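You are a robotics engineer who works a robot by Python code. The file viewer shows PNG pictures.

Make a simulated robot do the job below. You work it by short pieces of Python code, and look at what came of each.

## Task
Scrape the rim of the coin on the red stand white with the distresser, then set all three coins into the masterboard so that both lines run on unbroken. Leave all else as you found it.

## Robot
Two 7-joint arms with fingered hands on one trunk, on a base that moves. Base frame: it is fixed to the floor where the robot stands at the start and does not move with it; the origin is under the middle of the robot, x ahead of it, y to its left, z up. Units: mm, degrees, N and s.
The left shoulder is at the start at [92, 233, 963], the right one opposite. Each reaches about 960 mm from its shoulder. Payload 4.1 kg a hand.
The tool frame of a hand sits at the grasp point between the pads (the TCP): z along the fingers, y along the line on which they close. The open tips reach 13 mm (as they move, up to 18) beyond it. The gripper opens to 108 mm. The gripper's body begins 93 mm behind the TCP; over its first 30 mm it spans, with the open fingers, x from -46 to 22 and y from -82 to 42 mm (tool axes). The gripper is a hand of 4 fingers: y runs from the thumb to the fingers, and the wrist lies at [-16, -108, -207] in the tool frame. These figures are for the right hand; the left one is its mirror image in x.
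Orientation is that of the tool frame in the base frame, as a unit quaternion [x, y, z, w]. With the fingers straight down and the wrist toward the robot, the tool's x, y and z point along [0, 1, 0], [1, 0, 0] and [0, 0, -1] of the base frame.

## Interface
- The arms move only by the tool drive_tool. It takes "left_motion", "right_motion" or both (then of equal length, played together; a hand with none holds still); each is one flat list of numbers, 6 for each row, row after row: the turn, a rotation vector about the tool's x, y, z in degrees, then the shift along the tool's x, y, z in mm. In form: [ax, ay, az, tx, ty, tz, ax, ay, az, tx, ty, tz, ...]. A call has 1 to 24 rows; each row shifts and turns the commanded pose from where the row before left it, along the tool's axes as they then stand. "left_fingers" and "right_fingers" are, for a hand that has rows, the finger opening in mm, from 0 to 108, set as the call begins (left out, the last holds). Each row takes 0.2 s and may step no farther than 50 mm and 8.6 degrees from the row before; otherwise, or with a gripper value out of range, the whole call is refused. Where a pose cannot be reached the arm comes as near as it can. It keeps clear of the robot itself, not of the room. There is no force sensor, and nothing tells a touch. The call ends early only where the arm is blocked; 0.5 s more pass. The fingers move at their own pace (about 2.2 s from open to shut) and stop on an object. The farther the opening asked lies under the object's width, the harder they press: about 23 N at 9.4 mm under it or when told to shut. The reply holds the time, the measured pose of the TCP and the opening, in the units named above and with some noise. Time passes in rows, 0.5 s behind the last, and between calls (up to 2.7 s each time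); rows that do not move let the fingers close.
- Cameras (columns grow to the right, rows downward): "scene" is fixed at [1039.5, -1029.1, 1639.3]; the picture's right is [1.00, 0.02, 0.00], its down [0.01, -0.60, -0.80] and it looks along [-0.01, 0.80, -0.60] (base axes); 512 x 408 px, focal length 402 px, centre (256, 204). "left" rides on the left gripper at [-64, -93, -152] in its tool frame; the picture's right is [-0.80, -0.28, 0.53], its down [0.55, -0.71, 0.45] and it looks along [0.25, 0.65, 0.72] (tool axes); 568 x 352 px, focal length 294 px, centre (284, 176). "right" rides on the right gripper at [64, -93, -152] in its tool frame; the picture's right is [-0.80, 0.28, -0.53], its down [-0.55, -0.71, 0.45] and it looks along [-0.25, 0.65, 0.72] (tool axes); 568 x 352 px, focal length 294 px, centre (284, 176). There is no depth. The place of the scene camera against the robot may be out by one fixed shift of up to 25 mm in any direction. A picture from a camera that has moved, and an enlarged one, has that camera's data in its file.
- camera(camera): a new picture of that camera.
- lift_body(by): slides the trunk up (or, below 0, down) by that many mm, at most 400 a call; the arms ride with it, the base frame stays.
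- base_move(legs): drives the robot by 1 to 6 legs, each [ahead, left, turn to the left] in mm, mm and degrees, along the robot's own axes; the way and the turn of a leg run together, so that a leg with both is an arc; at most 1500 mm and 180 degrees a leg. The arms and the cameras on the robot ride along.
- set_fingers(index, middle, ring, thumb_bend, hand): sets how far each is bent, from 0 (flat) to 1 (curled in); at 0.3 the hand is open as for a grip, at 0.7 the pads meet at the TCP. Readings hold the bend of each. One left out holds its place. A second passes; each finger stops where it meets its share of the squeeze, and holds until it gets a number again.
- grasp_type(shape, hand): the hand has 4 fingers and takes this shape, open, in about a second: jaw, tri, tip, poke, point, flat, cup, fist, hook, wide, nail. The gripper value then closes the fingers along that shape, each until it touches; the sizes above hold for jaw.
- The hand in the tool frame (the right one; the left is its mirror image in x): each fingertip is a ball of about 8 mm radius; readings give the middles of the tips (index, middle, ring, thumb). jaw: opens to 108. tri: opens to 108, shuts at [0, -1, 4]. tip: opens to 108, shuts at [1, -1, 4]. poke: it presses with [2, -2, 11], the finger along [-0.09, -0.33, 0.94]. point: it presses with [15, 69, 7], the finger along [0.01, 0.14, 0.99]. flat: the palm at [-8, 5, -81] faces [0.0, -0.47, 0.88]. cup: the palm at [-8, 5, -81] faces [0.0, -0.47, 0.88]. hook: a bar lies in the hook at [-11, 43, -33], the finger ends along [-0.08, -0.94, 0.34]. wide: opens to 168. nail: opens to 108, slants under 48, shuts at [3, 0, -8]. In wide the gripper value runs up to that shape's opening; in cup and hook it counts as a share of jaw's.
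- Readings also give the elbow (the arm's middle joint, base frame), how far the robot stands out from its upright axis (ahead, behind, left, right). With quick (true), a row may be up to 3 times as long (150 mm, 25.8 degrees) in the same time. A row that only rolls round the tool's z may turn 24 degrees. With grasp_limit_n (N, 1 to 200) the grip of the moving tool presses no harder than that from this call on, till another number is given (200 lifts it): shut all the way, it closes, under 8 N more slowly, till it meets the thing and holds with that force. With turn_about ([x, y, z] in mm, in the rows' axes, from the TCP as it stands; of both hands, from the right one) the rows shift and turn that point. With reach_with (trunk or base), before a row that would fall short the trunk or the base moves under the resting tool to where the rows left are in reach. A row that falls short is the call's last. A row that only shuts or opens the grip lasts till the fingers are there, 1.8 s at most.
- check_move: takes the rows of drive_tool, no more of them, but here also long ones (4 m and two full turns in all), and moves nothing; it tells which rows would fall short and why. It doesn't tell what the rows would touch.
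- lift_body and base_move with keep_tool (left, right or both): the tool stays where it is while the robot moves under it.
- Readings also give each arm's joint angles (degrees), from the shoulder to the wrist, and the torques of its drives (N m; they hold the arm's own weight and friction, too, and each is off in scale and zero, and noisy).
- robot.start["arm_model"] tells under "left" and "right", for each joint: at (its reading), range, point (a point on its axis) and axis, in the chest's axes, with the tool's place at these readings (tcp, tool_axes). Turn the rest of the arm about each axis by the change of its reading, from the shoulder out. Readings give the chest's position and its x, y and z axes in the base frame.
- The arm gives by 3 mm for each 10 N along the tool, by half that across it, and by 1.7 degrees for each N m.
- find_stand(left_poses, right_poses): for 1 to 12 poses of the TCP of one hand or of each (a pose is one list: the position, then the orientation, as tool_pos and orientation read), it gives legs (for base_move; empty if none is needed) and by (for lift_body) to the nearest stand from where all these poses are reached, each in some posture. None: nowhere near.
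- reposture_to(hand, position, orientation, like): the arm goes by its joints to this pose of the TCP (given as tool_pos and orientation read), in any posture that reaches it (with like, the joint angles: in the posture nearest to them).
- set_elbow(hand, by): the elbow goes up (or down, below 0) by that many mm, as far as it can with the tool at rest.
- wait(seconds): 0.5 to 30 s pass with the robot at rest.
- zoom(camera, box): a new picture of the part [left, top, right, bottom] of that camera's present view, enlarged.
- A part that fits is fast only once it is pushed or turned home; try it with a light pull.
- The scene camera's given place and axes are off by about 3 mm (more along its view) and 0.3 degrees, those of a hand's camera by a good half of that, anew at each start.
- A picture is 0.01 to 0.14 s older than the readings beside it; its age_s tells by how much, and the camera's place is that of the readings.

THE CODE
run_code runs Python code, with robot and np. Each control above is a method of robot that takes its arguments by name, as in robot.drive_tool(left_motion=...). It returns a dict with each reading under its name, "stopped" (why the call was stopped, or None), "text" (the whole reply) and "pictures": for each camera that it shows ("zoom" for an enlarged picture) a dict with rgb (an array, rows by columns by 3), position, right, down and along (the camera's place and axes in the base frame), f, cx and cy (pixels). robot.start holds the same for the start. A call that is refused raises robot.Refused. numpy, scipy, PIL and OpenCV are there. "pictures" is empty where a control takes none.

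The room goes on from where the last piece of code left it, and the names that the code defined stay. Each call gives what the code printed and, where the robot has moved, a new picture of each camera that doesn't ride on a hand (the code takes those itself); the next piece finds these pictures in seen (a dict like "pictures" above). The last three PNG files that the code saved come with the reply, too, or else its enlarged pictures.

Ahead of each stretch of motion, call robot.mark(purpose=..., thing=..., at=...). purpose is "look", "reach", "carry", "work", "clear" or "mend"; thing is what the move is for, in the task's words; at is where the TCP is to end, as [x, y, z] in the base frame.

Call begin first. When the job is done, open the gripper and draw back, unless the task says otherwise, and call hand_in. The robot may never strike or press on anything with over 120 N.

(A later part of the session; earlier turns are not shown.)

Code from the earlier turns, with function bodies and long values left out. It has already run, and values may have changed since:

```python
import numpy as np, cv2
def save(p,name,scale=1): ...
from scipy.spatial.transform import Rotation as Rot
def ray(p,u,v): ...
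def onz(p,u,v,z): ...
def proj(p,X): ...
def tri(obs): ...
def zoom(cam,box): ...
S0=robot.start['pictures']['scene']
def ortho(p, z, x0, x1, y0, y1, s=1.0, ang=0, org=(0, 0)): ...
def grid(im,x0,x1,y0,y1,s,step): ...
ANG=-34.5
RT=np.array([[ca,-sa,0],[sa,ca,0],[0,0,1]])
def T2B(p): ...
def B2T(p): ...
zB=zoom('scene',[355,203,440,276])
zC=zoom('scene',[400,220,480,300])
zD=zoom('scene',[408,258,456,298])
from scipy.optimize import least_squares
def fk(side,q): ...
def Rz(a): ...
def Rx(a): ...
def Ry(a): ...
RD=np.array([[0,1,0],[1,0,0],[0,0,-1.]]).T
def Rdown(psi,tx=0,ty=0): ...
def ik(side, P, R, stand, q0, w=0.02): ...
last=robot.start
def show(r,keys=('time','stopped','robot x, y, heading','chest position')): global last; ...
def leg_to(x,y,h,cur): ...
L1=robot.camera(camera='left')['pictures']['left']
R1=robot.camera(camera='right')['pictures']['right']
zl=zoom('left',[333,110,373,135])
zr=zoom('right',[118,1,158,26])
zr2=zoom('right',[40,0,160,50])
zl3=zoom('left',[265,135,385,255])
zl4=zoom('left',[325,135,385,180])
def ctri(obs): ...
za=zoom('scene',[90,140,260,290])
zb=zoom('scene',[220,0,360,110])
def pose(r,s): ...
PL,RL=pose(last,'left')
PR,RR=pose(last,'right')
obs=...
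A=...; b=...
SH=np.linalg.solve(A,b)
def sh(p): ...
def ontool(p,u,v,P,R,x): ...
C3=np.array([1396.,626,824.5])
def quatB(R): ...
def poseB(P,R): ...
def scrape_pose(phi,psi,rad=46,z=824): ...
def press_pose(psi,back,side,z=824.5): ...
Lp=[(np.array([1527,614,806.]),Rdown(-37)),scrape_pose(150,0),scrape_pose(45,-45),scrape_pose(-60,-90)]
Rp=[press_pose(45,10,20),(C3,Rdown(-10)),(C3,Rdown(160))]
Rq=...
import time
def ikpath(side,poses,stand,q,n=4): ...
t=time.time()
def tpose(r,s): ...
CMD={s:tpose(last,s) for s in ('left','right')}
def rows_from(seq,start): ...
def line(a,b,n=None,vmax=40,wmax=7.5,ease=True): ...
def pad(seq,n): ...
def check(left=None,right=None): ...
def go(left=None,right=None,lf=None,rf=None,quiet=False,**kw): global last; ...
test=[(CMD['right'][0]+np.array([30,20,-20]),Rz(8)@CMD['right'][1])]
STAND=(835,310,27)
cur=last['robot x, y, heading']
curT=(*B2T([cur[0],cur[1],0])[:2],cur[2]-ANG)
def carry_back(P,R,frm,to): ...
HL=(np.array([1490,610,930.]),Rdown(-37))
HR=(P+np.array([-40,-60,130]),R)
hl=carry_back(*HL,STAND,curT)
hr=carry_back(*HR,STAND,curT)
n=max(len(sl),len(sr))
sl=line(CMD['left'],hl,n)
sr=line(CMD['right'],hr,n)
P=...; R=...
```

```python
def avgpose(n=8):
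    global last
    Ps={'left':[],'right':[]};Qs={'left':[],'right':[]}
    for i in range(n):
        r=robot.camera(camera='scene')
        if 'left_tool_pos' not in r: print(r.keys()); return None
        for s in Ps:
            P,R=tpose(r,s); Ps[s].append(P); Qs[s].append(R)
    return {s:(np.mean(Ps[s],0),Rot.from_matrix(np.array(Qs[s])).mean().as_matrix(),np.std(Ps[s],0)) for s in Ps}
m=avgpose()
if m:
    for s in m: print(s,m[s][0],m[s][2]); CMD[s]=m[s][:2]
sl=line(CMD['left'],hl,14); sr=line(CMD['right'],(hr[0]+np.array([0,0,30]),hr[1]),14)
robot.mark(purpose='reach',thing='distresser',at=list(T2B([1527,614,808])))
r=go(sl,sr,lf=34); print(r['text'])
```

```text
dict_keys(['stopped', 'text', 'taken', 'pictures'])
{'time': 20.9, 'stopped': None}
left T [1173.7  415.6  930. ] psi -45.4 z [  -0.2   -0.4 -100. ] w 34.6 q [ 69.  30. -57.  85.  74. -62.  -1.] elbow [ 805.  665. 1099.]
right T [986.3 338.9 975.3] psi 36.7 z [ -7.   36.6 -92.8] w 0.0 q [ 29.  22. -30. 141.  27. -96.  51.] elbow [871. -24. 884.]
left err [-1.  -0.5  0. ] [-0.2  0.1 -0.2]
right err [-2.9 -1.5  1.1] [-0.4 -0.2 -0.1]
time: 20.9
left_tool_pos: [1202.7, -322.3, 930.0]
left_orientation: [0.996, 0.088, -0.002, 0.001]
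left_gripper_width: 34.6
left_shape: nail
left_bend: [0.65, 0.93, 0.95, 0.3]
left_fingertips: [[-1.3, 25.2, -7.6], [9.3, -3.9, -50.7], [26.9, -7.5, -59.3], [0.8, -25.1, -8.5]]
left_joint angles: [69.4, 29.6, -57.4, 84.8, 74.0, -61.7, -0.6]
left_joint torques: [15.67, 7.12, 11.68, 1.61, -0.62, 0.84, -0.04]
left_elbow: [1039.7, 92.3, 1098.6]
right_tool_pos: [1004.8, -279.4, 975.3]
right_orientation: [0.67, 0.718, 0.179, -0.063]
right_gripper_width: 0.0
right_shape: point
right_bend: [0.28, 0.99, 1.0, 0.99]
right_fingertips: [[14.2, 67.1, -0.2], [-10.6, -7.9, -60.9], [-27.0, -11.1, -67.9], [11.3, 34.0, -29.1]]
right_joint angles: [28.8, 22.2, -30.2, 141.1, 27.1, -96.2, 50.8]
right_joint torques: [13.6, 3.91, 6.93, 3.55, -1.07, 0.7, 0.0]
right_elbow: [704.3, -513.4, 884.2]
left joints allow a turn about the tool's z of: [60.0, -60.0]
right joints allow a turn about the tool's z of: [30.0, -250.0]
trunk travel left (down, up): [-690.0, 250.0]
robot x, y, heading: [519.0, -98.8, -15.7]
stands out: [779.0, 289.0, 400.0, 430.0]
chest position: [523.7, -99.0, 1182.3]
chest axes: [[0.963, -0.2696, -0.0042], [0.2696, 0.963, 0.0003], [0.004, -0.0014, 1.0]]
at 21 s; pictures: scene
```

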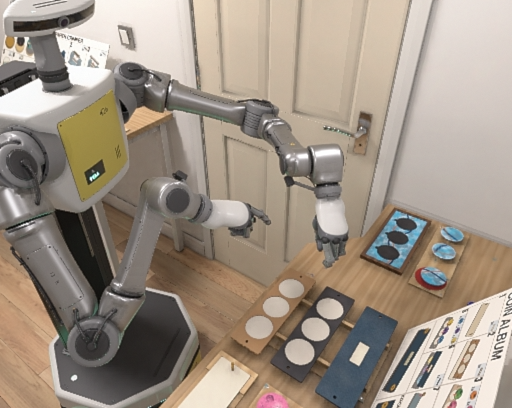

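```python
r=robot.set_elbow(hand='right',by=190); show(r)
cur=r['robot x, y, heading']
for s in ('left','right'):
    for nm,X in (('elbow',B2T(r[s+'_elbow'])),('tcp',B2T(r[s+'_tool_pos']))):
        print(s,nm,carry_back(X,np.eye(3),curT,STAND)[0])
S2=seen['scene']
a=(150,900,-150,600); s=1
save(grid(ortho(sh(S2),30,*a,s,ang=ANG),*a,s,50),'a.png')
```

```text
{'time': 22.3, 'stopped': None, 'robot x, y, heading': [519.0, -98.8, -15.7], 'chest position': [522.8, -99.8, 1184.0]}
left T [1173.9  415.6  929.5] psi -45.4 z [  -0.3   -0.5 -100. ] w 34.6 q [ 69.  30. -57.  85.  74. -62.  -1.] elbow [ 803.  666. 1102.]
right T [986.5 338.8 975. ] psi 36.7 z [ -7.   36.6 -92.8] w 0.0 q [ 50.  54. -61. 142.  28. -69.  85.] elbow [ 969. -141. 1069.]
left elbow [1086.3  804.3 1102. ]
left tcp [1489.2  609.4  929.5]
right elbow [1365.5   29.4 1068.6]
right tcp [1314.7  506.6  975. ]
at 22 s; pictures: scene, a.png
```

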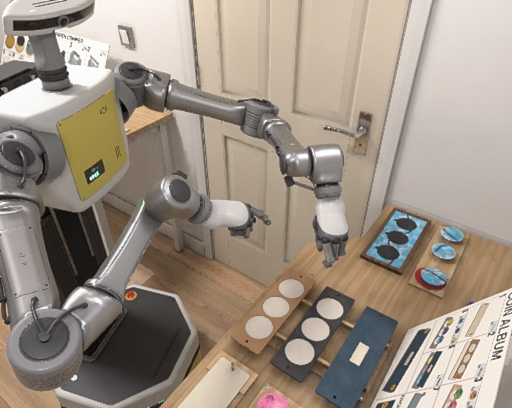

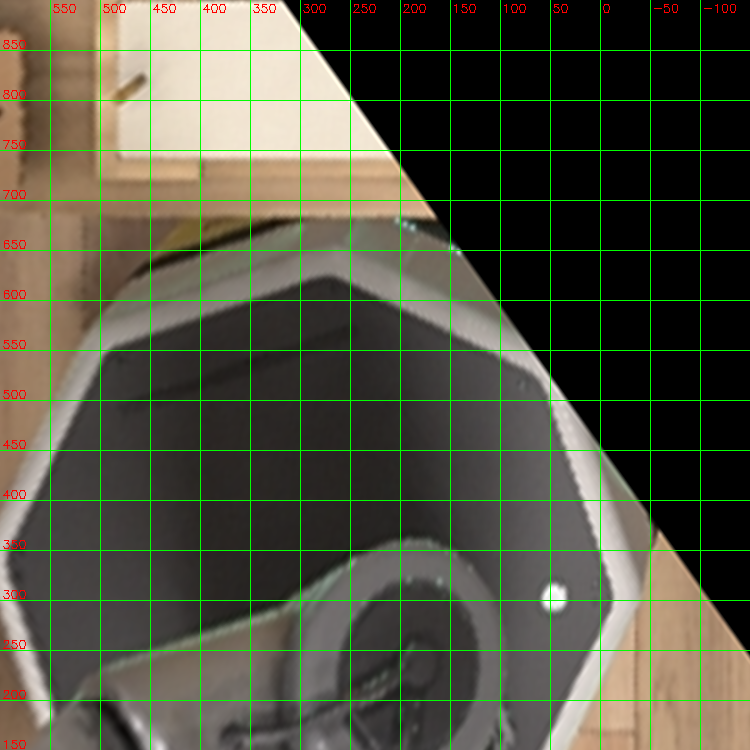

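```python
tb=T2B([STAND[0],STAND[1],0]); lg=leg_to(tb[0],tb[1],STAND[2]+ANG,cur); print(lg)
r=robot.base_move(legs=[lg]); show(r)
cur=r['robot x, y, heading']; curT=(*B2T([cur[0],cur[1],0])[:2],cur[2]-ANG); print(curT)
def cams():
    return robot.camera(camera='left')['pictures']['left'],robot.camera(camera='right')['pictures']['right']
L2,R2=cams(); save(L2,'l.png',2); save(R2,'r.png',2)
```

```text
[361.8609312965989, -46.96850342820235, 8.2]
{'time': 25.3, 'stopped': None, 'robot x, y, heading': [864.0, -214.3, -7.3], 'chest position': [868.6, -217.1, 1183.7]}
left T [1489.7  611.   931.8] psi -37.1 z [  -0.2   -0.4 -100. ] w 34.6 q [ 69.  30. -57.  85.  74. -62.  -1.] elbow [1090.  807. 1101.]
right T [1313.3  508.   975.6] psi 45.0 z [-12.3  35.4 -92.7] w 0.0 q [ 50.  54. -61. 142.  28. -69.  85.] elbow [1366.   29. 1066.]
(np.float64(833.4258835424132), np.float64(312.7647464813576), 27.2)
at 25 s; pictures: scene, l.png, r.png
```

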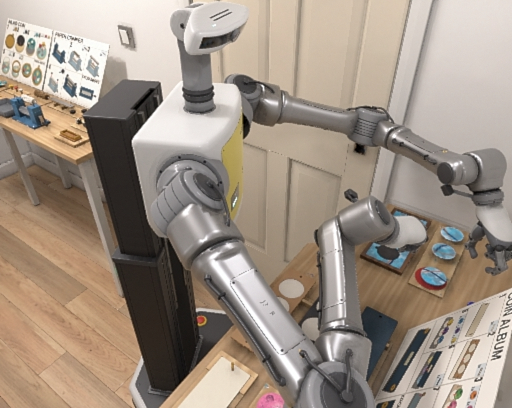

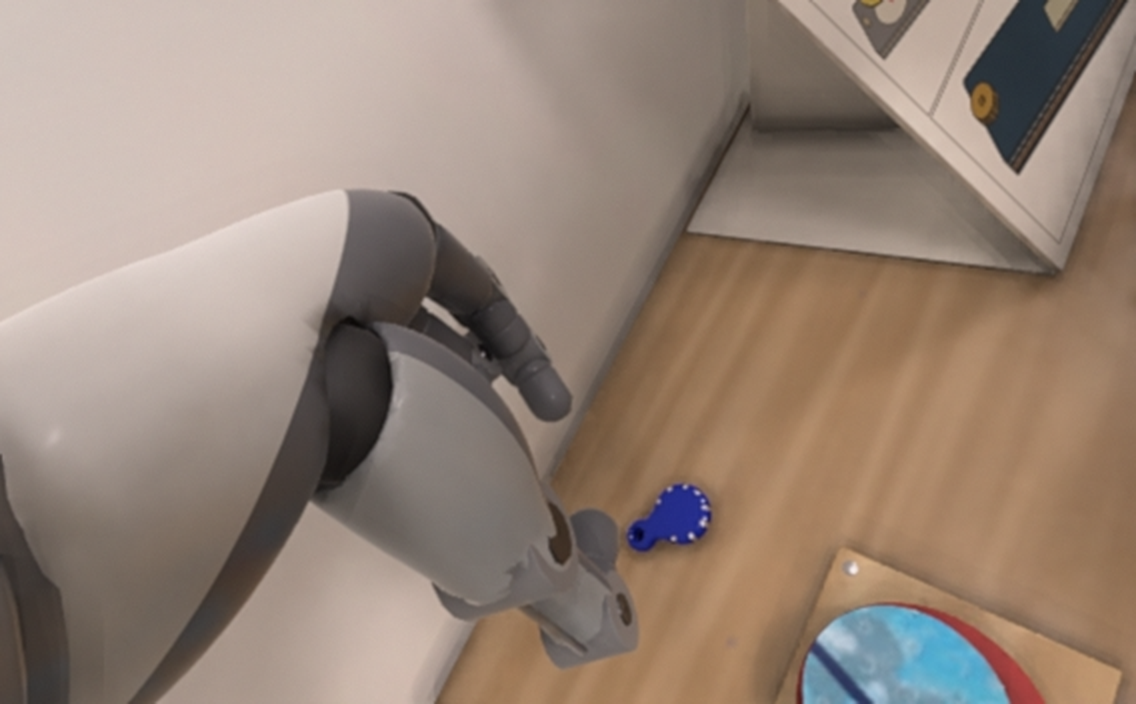

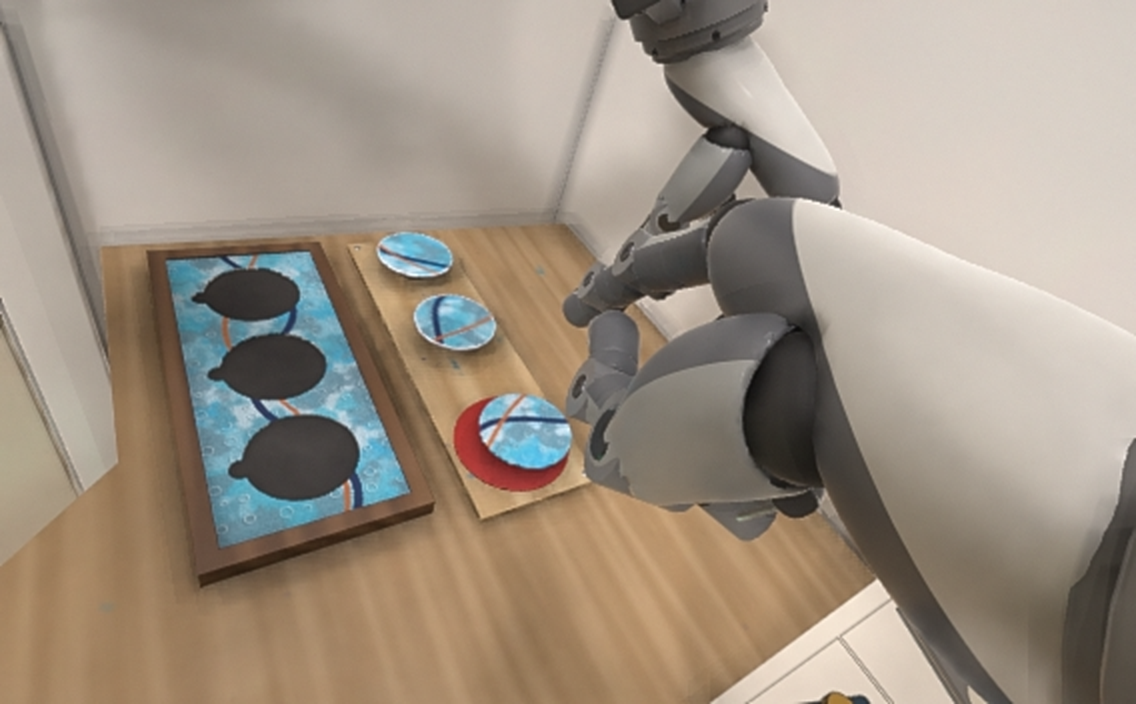

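```python
L2,R2=cams()
zd=zoom('left',[305,232,365,282]); save(zd,'a.png',2)
zr3=zoom('right',[215,185,305,262]); save(zr3,'b.png',2)
zrb=zoom('right',[60,110,300,300]); 
zrh=[zoom('right',b) for b in ([85,120,165,170],[95,158,175,210],[105,198,195,260])]
zrc=[zoom('right',b) for b in ([178,108,238,146],[198,140,258,182])]
zl5=zoom('left',[385,265,565,352])
a=(1490,1550,580,640); s=12
save(grid(ortho(zd,806,*a,s,ang=ANG),*a,s,10),'c.png')
for p in (L2,R2): print(B2T(p['position']))
for s_,p in (('left',L2),('right',R2)):
    P,R=pose(last,s_); print(R.T@(p['position']-P))
```

```text
[1378.3  615.8 1084.8]
[1223.1  429.2 1121.7]
[ -64.   -91.5 -152.9]
[  63.   -92.3 -152.3]
at 25 s; pictures: a.png, b.png, c.png
```

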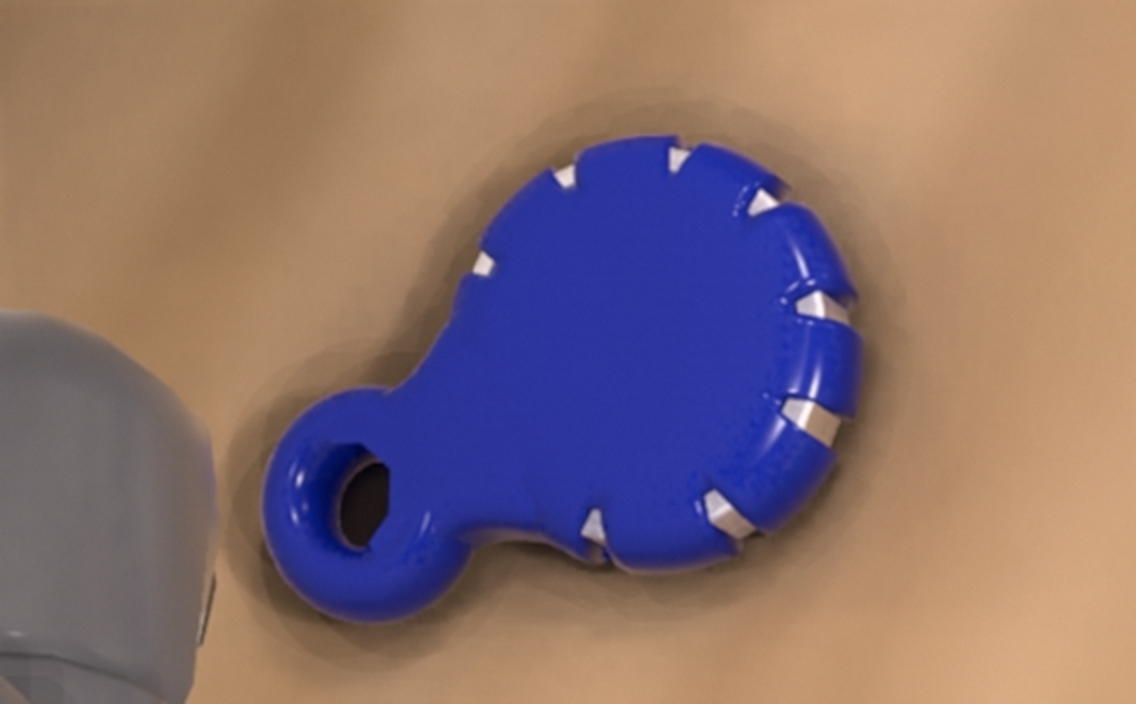

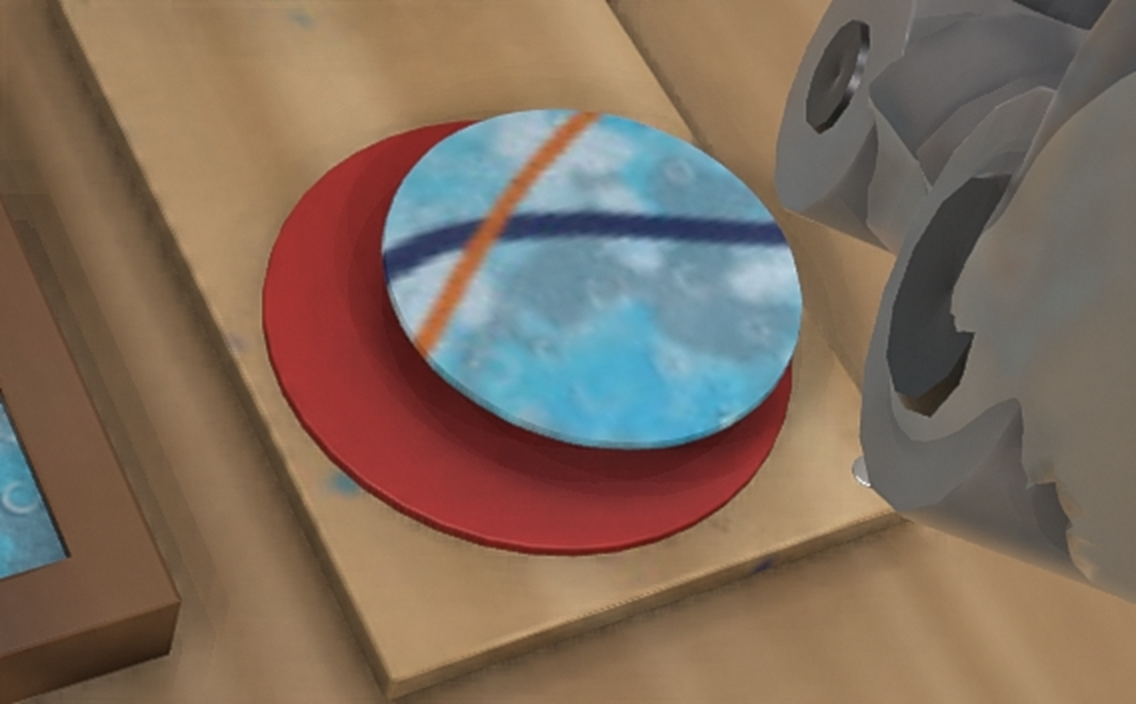

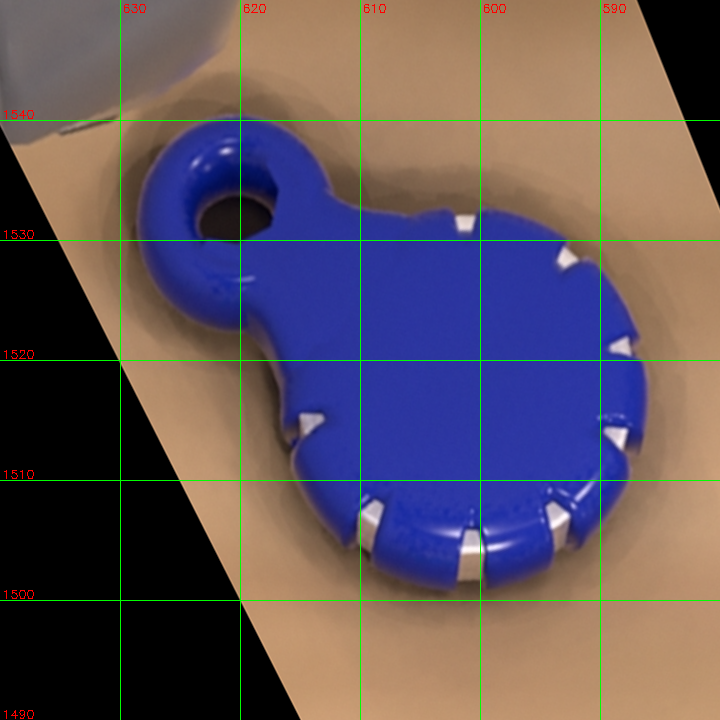

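```python
save(zl5,'a.png',2); save(zrb,'b.png',2)
zl6=zoom('left',[240,160,330,300]); zr6=zoom('right',[270,125,330,185])
save(np.hstack([zl6['rgb'],zr6['rgb']]),'c.png',1.5)
print(last['left_fingertips'],last['right_fingertips'])
```

```text
[[-1.3, 25.2, -7.6], [9.3, -3.9, -50.7], [26.9, -7.5, -59.3], [0.8, -25.1, -8.5]] [[14.7, 67.1, -0.4], [-10.6, -7.9, -60.9], [-27.0, -11.1, -67.9], [11.3, 34.0, -29.1]]
at 25 s; pictures: a.png, b.png, c.png
```

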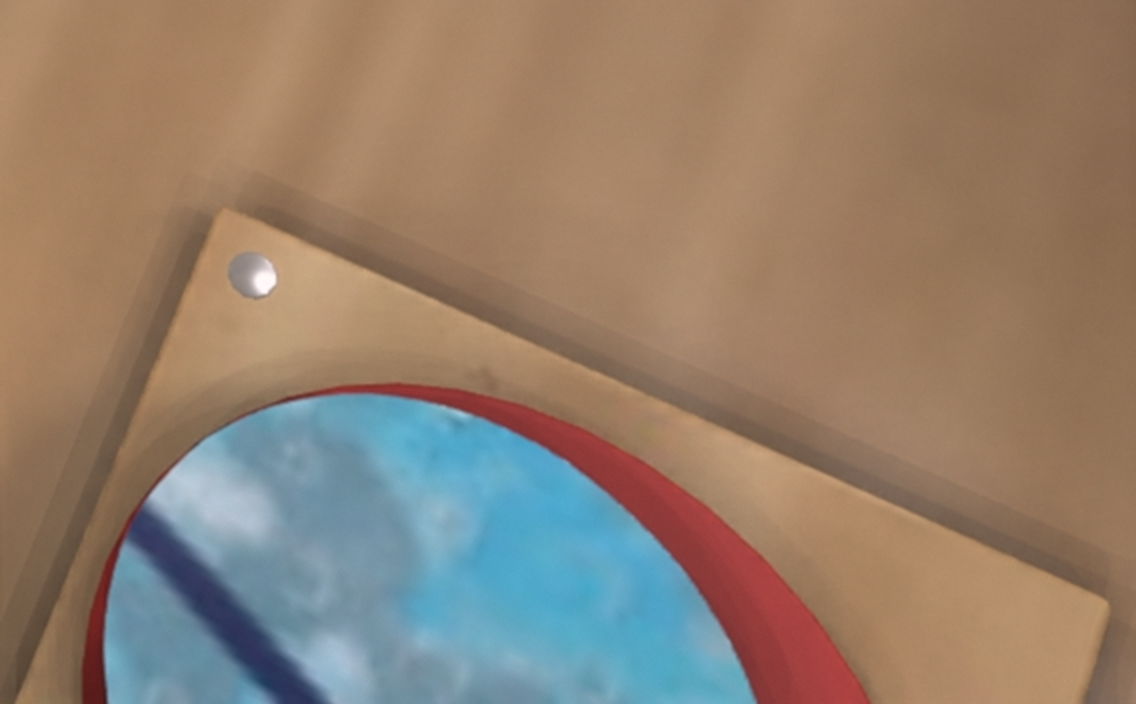

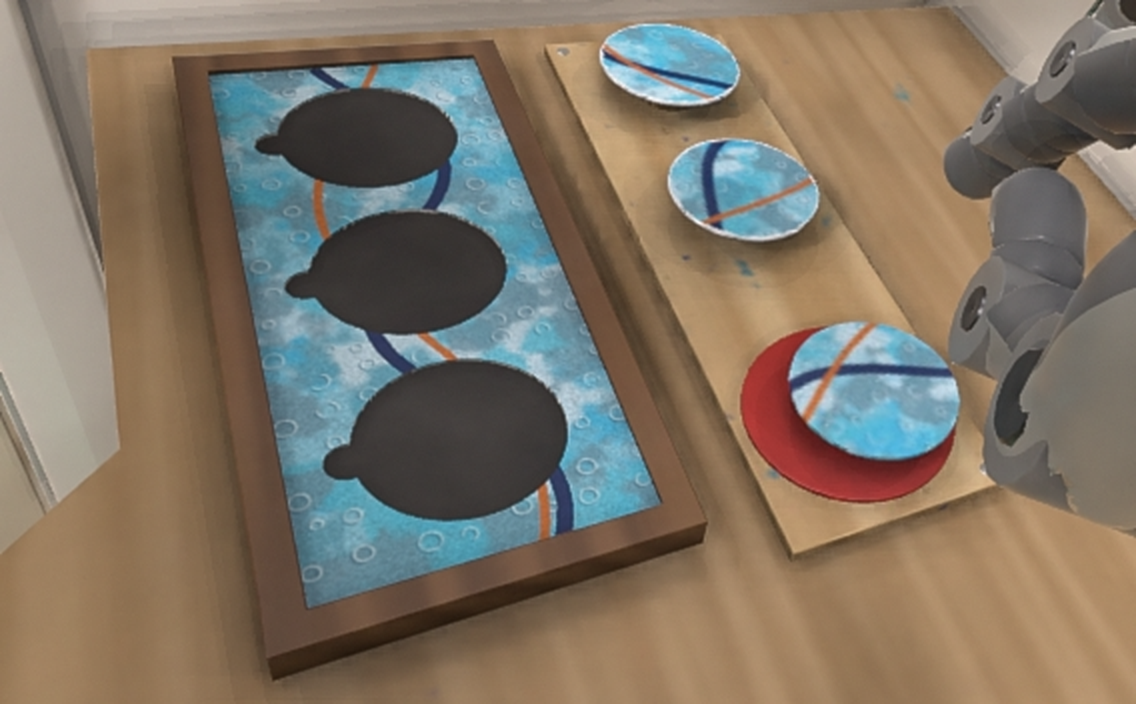

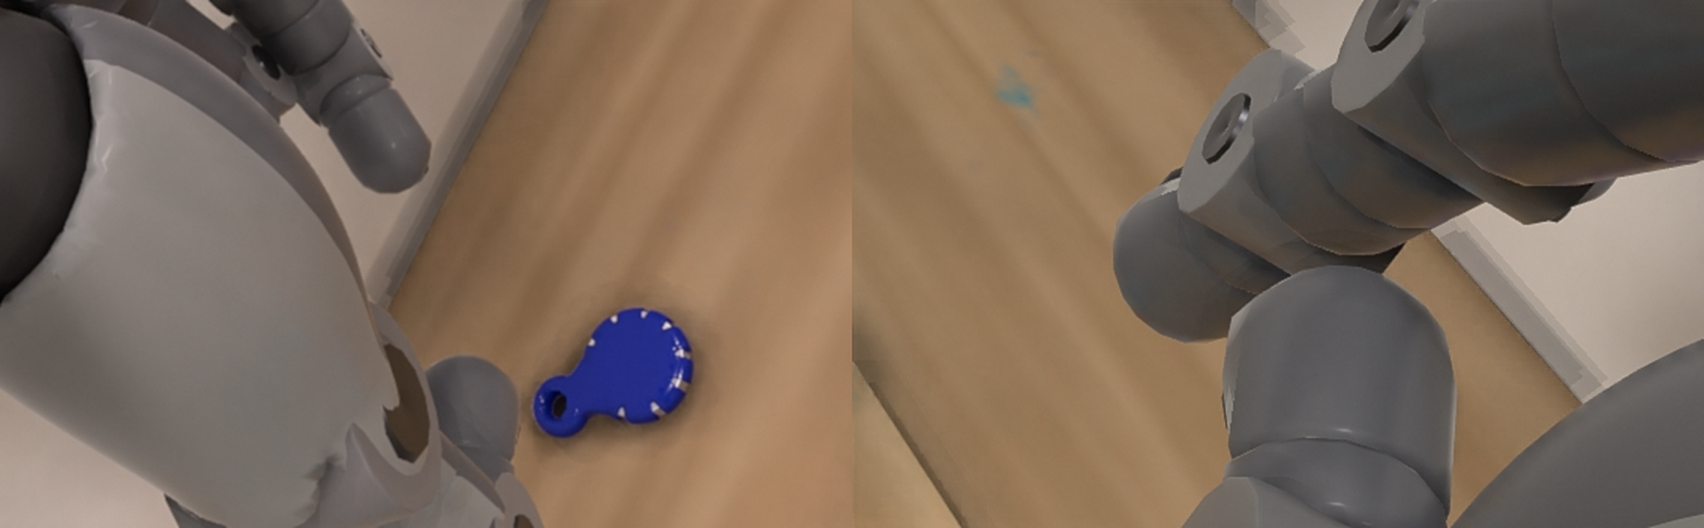

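```python
# observations in 2x pixel coordinates: (picture, camera, shot, u, v)
OBS={
'cross3':[(zl4,'L',1,413,397),(zr2,'R',1,364,18),(zD,'S',0,472,273),(zr3,'R',2,489,232)],
'screwA':[(zl4,'L',1,687,133),(zr2,'R',1,686,213),(zD,'S',0,690,750),(zl5,'L',2,252,275)],
'pc1':[(zl4,'L',1,808,535),(zr2,'R',1,366,286),(zD,'S',0,26,501),(zl5,'L',2,1111,602),(zr3,'R',2,392,685)],
'pc2':[(zl4,'L',1,721,93),(zr2,'R',1,728,234),(zl5,'L',2,223,207)],
'spot':[(zl4,'L',1,392,100),(zr2,'R',1,671,65),(zC,'S',0,701,712),(L2,'L',2,731,641)],
'fc1':[(zl3,'L',1,801,256),(zr2,'R',1,199,217),(zr3,'R',2,179,600),(zB,'S',0,560,781)],
'fi1':[(zl3,'L',1,778,286),(zr2,'R',1,106,183),(zr3,'R',2,70,556),(zB,'S',0,538,733)],
'fi2':[(zl3,'L',1,816,511),(zB,'S',0,158,568),(zrb,'R',2,307,608)],
'fi3':[(zl3,'L',1,277,430),(zB,'S',0,845,205),(zrb,'R',2,475,57)],
'fi4':[(zB,'S',0,500,81),(zrb,'R',2,208,71)],
'cross2':[(zl3,'L',1,511,231),(zC,'S',0,459,320),(zrb,'R',2,714,218)],
'screwB':[(zl3,'L',1,270,364),(zC,'S',0,523,70),(zrb,'R',2,562,51)],
'b4':[(zl,'L',1,640,448),(zr,'R',1,462,415),(zd,'L',2,800,408)],
'b3':[(zl,'L',1,550,460),(zr,'R',1,432,345),(zd,'L',2,714,499)],
'b5':[(zl,'L',1,703,405),(zr,'R',1,542,478),(zd,'L',2,812,303)],
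'b9':[(zl,'L',1,590,253),(zr,'R',1,715,375),(zd,'L',2,483,264)],
'poster':[(L1,'L',1,858,264),(R1,'R',1,293,152),(L2,'L',2,1060,271)],
}
def corr(p,x):
    q=dict(p); M=np.array([p['right'],p['down'],p['along']]).T
    M2=M@Rot.from_rotvec(np.radians(x[3:6])).as_matrix()
    q['position']=np.array(p['position'])+M@x[:3]; q['right'],q['down'],q['along']=M2.T; return q
def bundle(OBS,verbose=True):
    names=list(OBS); shots=sorted({(o[1],o[2]) for v in OBS.values() for o in v if o[1]!='S'})
    X0=np.array([tri([(sh(p) if c=='S' else p,u/2,v/2) for p,c,k,u,v in OBS[n]])[0] for n in names])
    def unpack(x): return dict(L=x[0:6],R=x[6:12],S=x[12:18]),{s:x[18+6*i:24+6*i] for i,s in enumerate(shots)},x[18+6*len(shots):].reshape(-1,3)
    def f(x):
        C,Sx,X=unpack(x); res=[]
        for n,Xi in zip(names,X):
            for p,c,k,u,v in OBS[n]:
                q=corr(p,C[c]+(Sx[(c,k)] if c!='S' else 0))
                d=np.linalg.norm(Xi-q['position']); sig=np.hypot(1.0,0.25*p['f']/d)
                res+=list((proj(q,Xi)-[u/2,v/2])/sig)
        for c in 'LR': res+=list(C[c]/np.array([1.5,1.5,1.5,.15,.15,.15]))
        res+=list(C['S']/np.array([15,15,15,.3,.3,.3]))
        for s in shots: res+=list(Sx[s]/np.array([.4,.4,.4,.06,.06,.06]))
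        return np.array(res)
    s=least_squares(f,np.r_[np.zeros(18+6*len(shots)),X0.ravel()])
    C,Sx,X=unpack(s.x); cov=np.linalg.inv(s.jac.T@s.jac); sd=np.sqrt(np.diag(cov))[18+6*len(shots):].reshape(-1,3)
    if verbose:
        print('chi2',2*s.cost,len(s.fun)-len(s.x))
        for c in C: print(c,np.array2string(C[c],precision=2))
        for n,Xi,d in zip(names,X,sd): print(n,B2T(Xi),d)
    return C,Sx,dict(zip(names,X))
CC,SX,PT=bundle(OBS)
a=(1490,1550,580,640); s=12
save(grid(ortho(corr(zd,CC['L']+SX[('L',2)]),PT['b4'][2],*a,s,ang=ANG),*a,s,10),'c.png')
```

```text
chi2 30.37886476809206 63
L [-0.01  0.22  1.36  0.04 -0.07  0.03]
R [ 0.09 -0.52 -1.01  0.02  0.03  0.11]
S [12.91  4.82  9.99 -0.21 -0.   -0.04]
cross3 [1392.9  638.6  825. ] [1.2 1.  1.7]
screwA [1439.1  590.9  807.6] [1.2 1.  1.8]
pc1 [1356.3  584.2  806.5] [1.1 1.  1.6]
pc2 [1445.5  584.2  806.6] [1.2 1.  1.8]
spot [1472.8  641.7  801.5] [1.3 1.1 1.9]
fc1 [1331.6  600.8  814.2] [1.2 1.  1.7]
fi1 [1321.   612.8  813.7] [1.2 1.  1.7]
fi2 [1221.2  613.   813.4] [1.2 1.3 1.9]
fi3 [1321.3  859.5  815.6] [1.7 1.8 2.1]
fi4 [1222.4  856.1  818. ] [3.3 5.5 4.8]
cross2 [1380.9  725.   825.1] [1.5 1.4 1.9]
screwB [1363.3  869.6  807.3] [1.8 1.8 2.2]
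b4 [1504.   600.5  808.9] [1.3 1.  1.9]
b3 [1507.3  608.9  808.3] [1.3 1.1 1.9]
b5 [1506.9  593.7  808.1] [1.3 1.  1.9]
b9 [1530.5  601.5  808.8] [1.3 1.1 1.9]
poster [1407.5  437.   805.3] [1.2 1.4 2.4]
at 25 s; pictures: c.png
```

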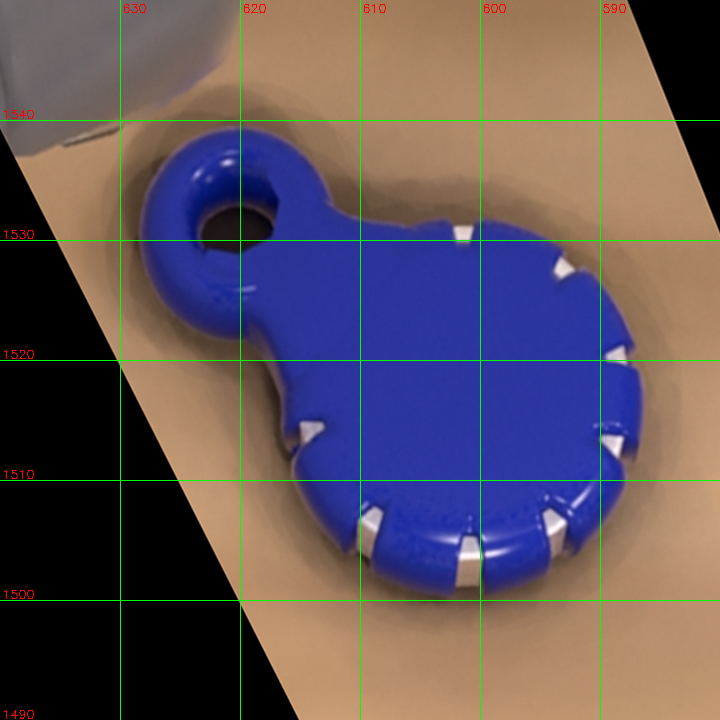

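```python
print([robot.camera(camera='left')['pictures']['left']['position'] for i in range(3)])
for s_ in ('left','right'): CMD[s_]=tpose(last,s_)
G=np.array([1529.6,616.9,802.5]); RG=Rdown(-38)
robot.mark(purpose='reach',thing='distresser',at=list(T2B(G)))
r=go(left=line(CMD['left'],(G+[0,0,14],RG),7),lf=26)
print(r['left_fingertips'],r['left_joint torques'])
def cl(p): return corr(p,CC['L'])
def cr(p): return corr(p,CC['R'])
zd2=zoom('left',[255,190,375,290]); 
def draw(p,pts,col=(0,255,0),scale=2,im=None):
    if im is None: im=cv2.resize(p['rgb'],None,fx=scale,fy=scale,interpolation=cv2.INTER_CUBIC)
    for X in pts:
        uv=proj(p,T2B(X))*scale; cv2.circle(im,(int(round(uv[0])),int(round(uv[1]))),2,col,-1)
    return im
def circ(c,r,n=48): return [np.array(c,float)+r*np.array([np.cos(t),np.sin(t),0]) for t in np.linspace(0,2*np.pi,n,endpoint=False)]
P,R=tpose(r,'left'); tips=[P+R@np.array(t) for t in r['left_fingertips']]; print(tips[0],tips[3])
im=draw(cl(zd2),circ([1517.5,601.4,808.5],14)+[[1528.4,615.3,808.5]]); im=draw(cl(zd2),[tips[0],tips[3]],(255,0,0),im=im); save(im,'a.png')
a=(1490,1550,580,640); s=12
save(grid(ortho(cl(zd2),808.7,*a,s,ang=ANG),*a,s,10),'c.png')
```

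```text
[array([1484.7, -273.2, 1084.8]), array([1484.7, -273.2, 1084.8]), array([1484.7, -273.2, 1084.8])]
{'time': 27.3, 'stopped': None}
left T [1529.9  616.3  814.7] psi -38.0 z [   0.    0. -100.] w 25.2 q [ 66.  19. -60.  63.  75. -53. -17.] elbow [1111.  751. 1055.]
right T [1315.7  507.7  974.9] psi 45.0 z [-12.7  35.2 -92.7] w 0.0 q [ 50.  54. -61. 142.  28. -69.  85.] elbow [1366.   29. 1066.]
left err [ 0.3 -0.6 -1.8] [ 0. -0. -0.]
[[-2.2, 21.2, -6.7], [9.3, -3.9, -50.7], [27.0, -7.6, -60.1], [0.1, -20.8, -9.5]] [16.14, 5.75, 9.77, 3.19, -0.53, 0.69, 0.12]
[1545.2  601.5  821.4] [1513.5  629.2  824.2]
at 27 s; pictures: scene, a.png, c.png
```

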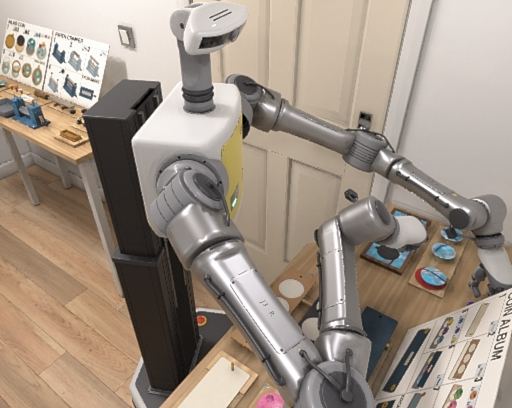

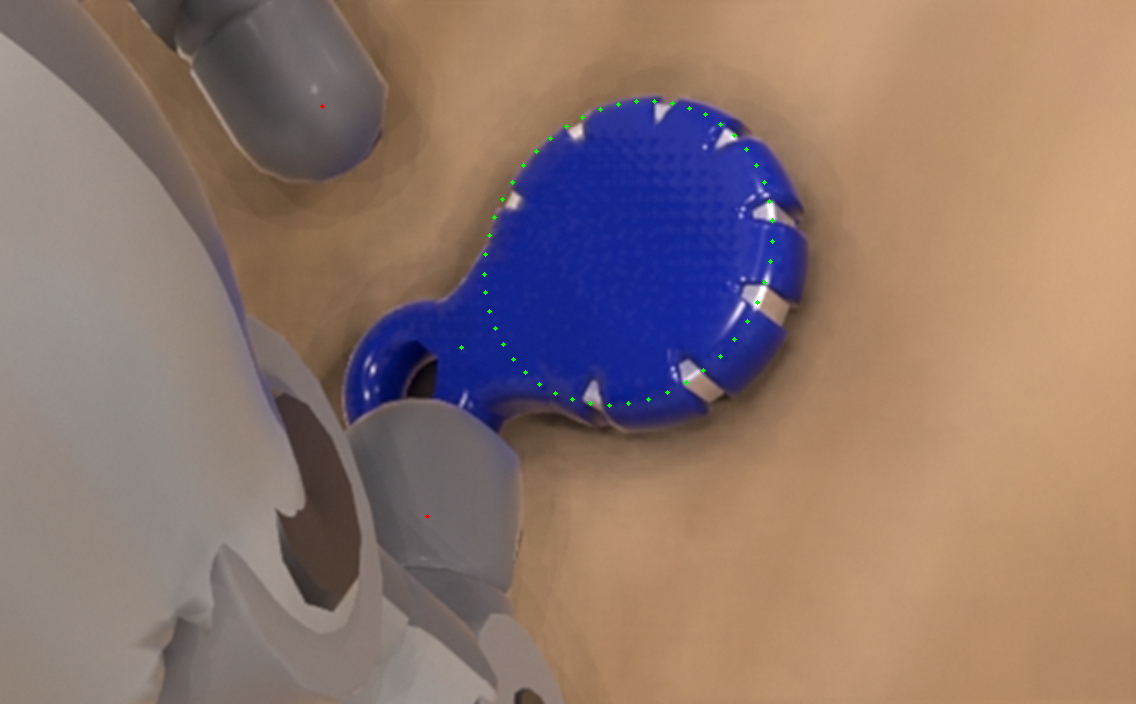

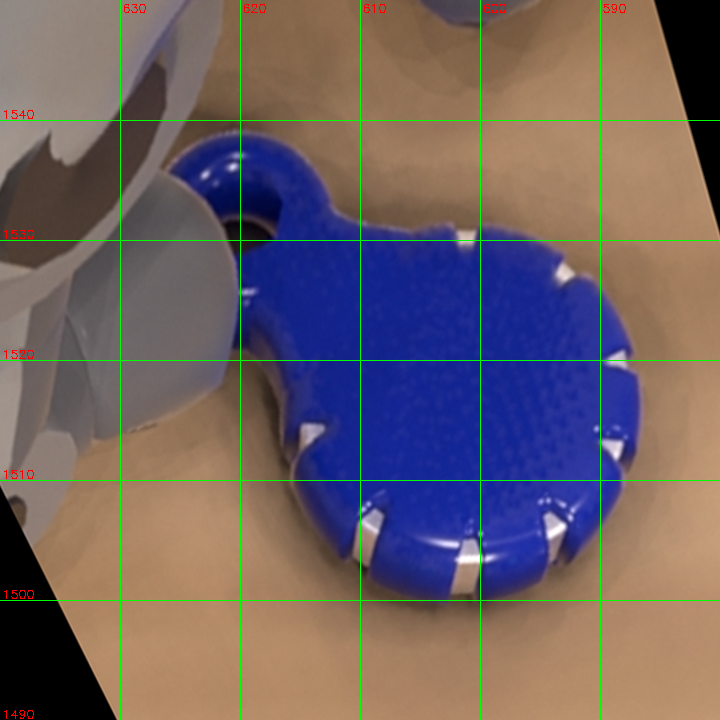

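```python
CMD['left']=(CMD['left'][0]+np.array([0.2,-0.4,-1.5]),CMD['left'][1])
def jac(side,q):
    p,R,pts=fk(side,q); J=[]
    for i in range(7):
        dq=np.array(q,float); dq[i]+=0.01; p2,R2,_=fk(side,dq)
        J.append(np.r_[(p2-p)/1000,Rot.from_matrix(R2@R.T).as_rotvec()]/np.radians(0.01))
    return np.array(J).T
def force(side,r,r0):
    J=jac(side,r[side+'_joint angles'])[:3]; dt=np.array(r[side+'_joint torques'])-np.array(r0[side+'_joint torques'])
    return Rz(curT[2])@np.linalg.lstsq(J.T,-dt,rcond=None)[0]
r0=last
r=go(left=line(CMD['left'],(np.array([1529.2,616.7,801.8]),RG),4))
print(r['left_fingertips'],r['left_joint torques'],force('left',r,r0))
zd3=zoom('left',[255,190,375,290]); save(zd3,'a.png',2)
```

```text
{'time': 28.5, 'stopped': None}
left T [1529.7  617.5  802.4] psi -38.0 z [  -0.1    0.1 -100. ] w 25.2 q [ 65.  18. -60.  62.  75. -52. -18.] elbow [1111.  745. 1049.]
right T [1315.9  507.7  974.9] psi 45.0 z [-12.7  35.2 -92.7] w 0.0 q [ 50.  54. -61. 142.  28. -69.  85.] elbow [1366.   29. 1066.]
left err [0.5 0.8 0.6] [ 0.1  0.1 -0. ]
[[-2.2, 21.2, -6.7], [9.3, -3.9, -50.7], [27.0, -7.6, -60.1], [0.1, -20.8, -9.5]] [16.52, 6.08, 9.83, 3.32, -0.45, 0.83, -0.01] [ 0.3 -0.2 -0.7]
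at 28 s; pictures: scene, a.png
```

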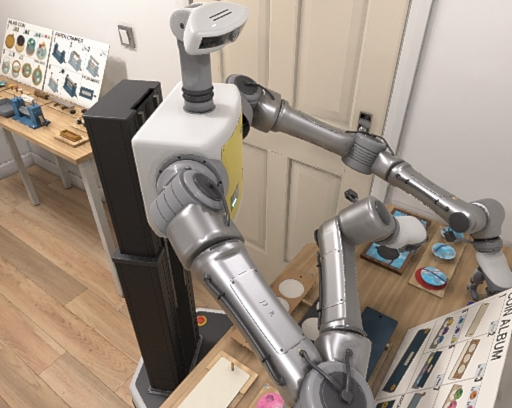

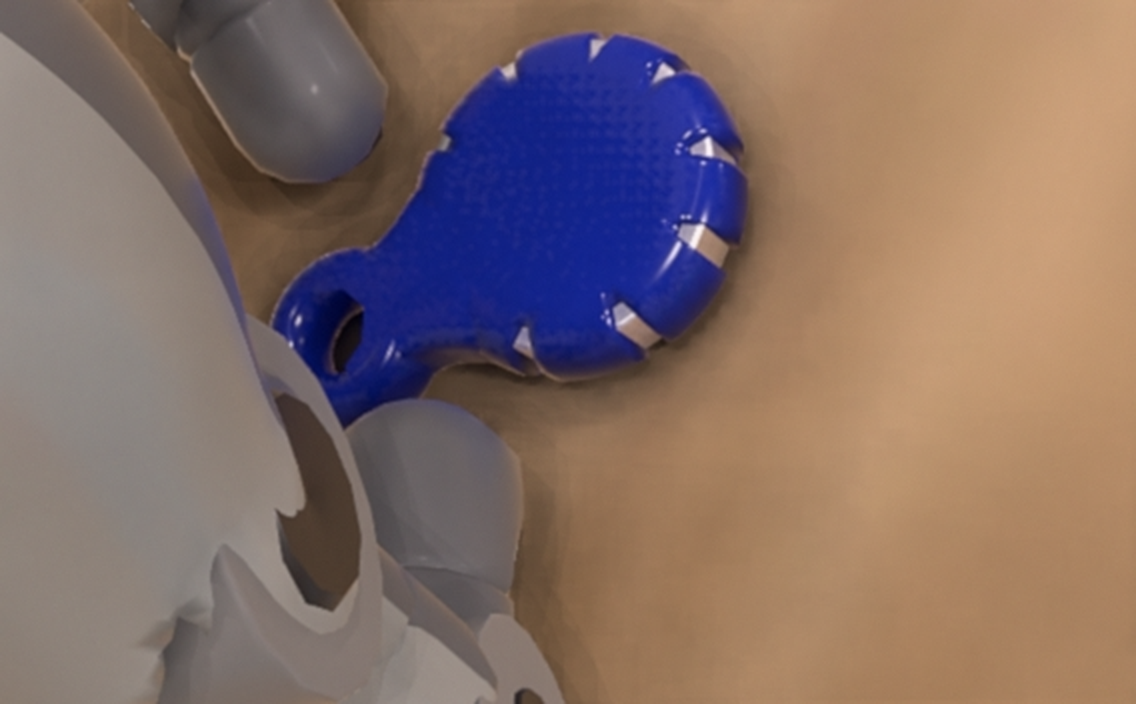

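```python
r0=last
r=go(left=line(CMD['left'],(np.array([1528.9,616.2,799.3]),RG),2),quiet=True)
print(B2T(r['left_tool_pos']),r['left_fingertips'],r['left_joint torques'],force('left',r,r0))
```

```text
left err [0.7 0.9 2.3] [ 0. -0. -0.]
[1529.6  617.1  801.6] [[-2.2, 21.2, -6.7], [9.3, -3.9, -50.7], [27.0, -7.6, -60.1], [0.1, -20.8, -9.5]] [15.35, 4.75, 8.76, 2.43, -0.41, 0.56, -0.05] [-2.9  0.9  4. ]
at 29 s; pictures: scene
```

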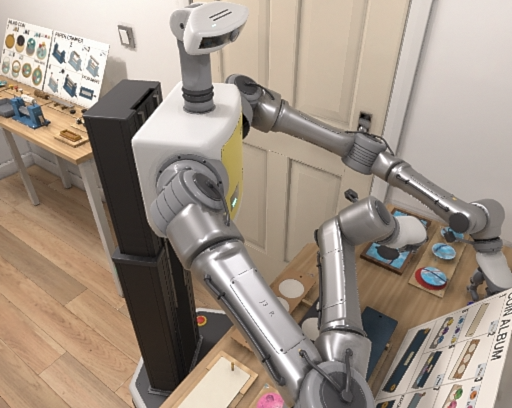

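```python
r=go(left=[CMD['left']],lf=0,grasp_limit_n=5,quiet=True)
print(r['time'],B2T(r['left_tool_pos']),r['left_gripper_width'],r['left_fingertips'],r['left_joint torques'],force('left',r,r0))
zd3=zoom('left',[255,190,375,290]); save(zd3,'a.png',2)
```

```text
left err [0.7 1.5 0.3] [-0.1  0.1 -0. ]
30.6 [1529.6  617.7  799.6] 9.8 [[-3.3, 12.1, -8.5], [9.0, -4.0, -56.7], [26.7, -8.2, -63.9], [-2.0, -12.0, -9.3]] [15.41, 6.08, 8.77, 2.55, -0.58, 0.52, -0.04] [-0.8 -0.3  2.5]
at 31 s; pictures: scene, a.png
```

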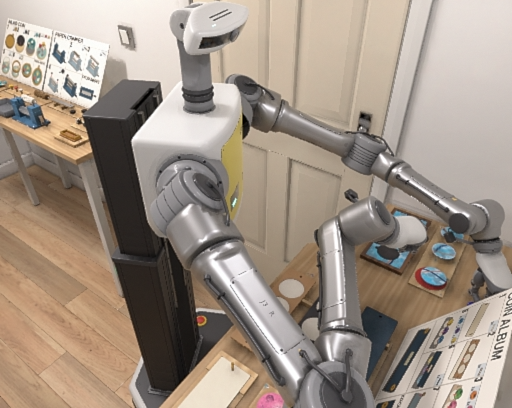

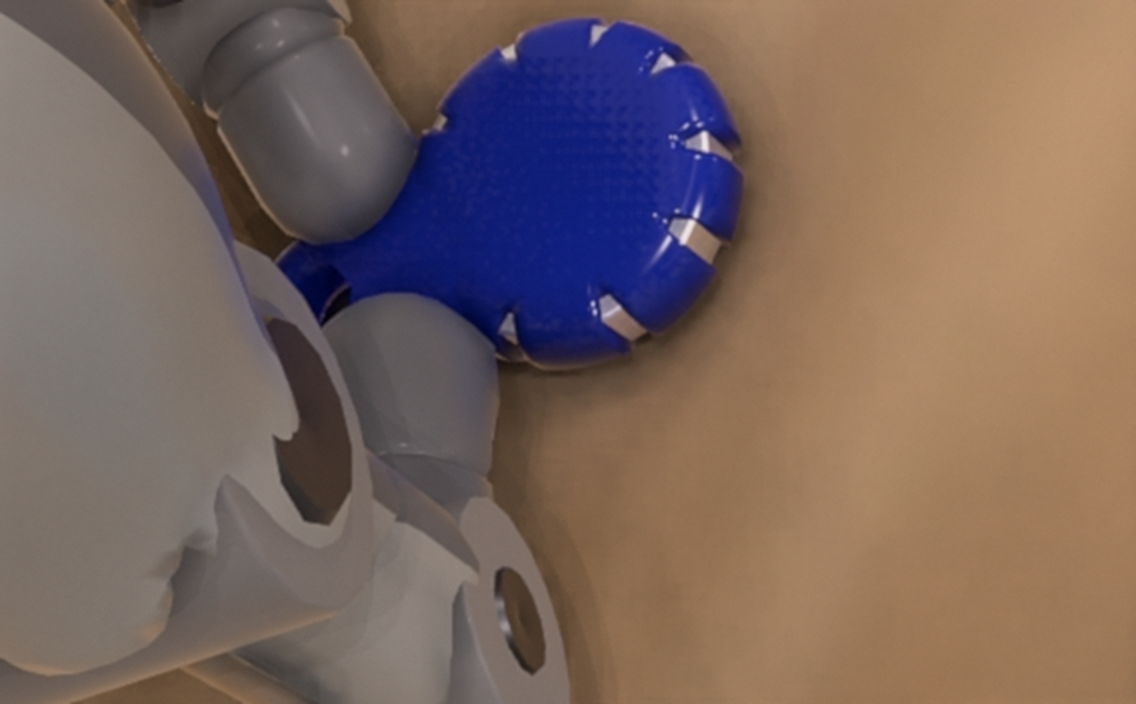

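```python
robot.mark(purpose='carry',thing='distresser',at=list(T2B([1500,660,845])))
P,R=CMD['left']
r=go(left=[(P,R),(P,R)]+[(P+np.array([0,0,z]),R) for z in (4,11,19,27,35)],lf=0,grasp_limit_n=12,quiet=True)
print(r['time'],B2T(r['left_tool_pos']),r['left_gripper_width'],r['left_fingertips'],r['left_joint torques'])
zd4=zoom('left',[255,190,375,290]); save(zd4,'a.png',2)
R3=robot.camera(camera='right')['pictures']['right']; save(R3,'b.png',2)
```

```text
left err [ 0.6  0.6 -1. ] [ 0.1  0.1 -0. ]
32.5 [1529.5  616.8  833.3] 7.3 [[-2.8, 10.6, -7.8], [8.8, -2.9, -63.2], [26.9, -4.7, -71.7], [-2.1, -11.0, -8.8]] [16.57, 5.75, 10.46, 2.41, -0.48, 0.83, -0.03]
at 33 s; pictures: scene, a.png, b.png
```

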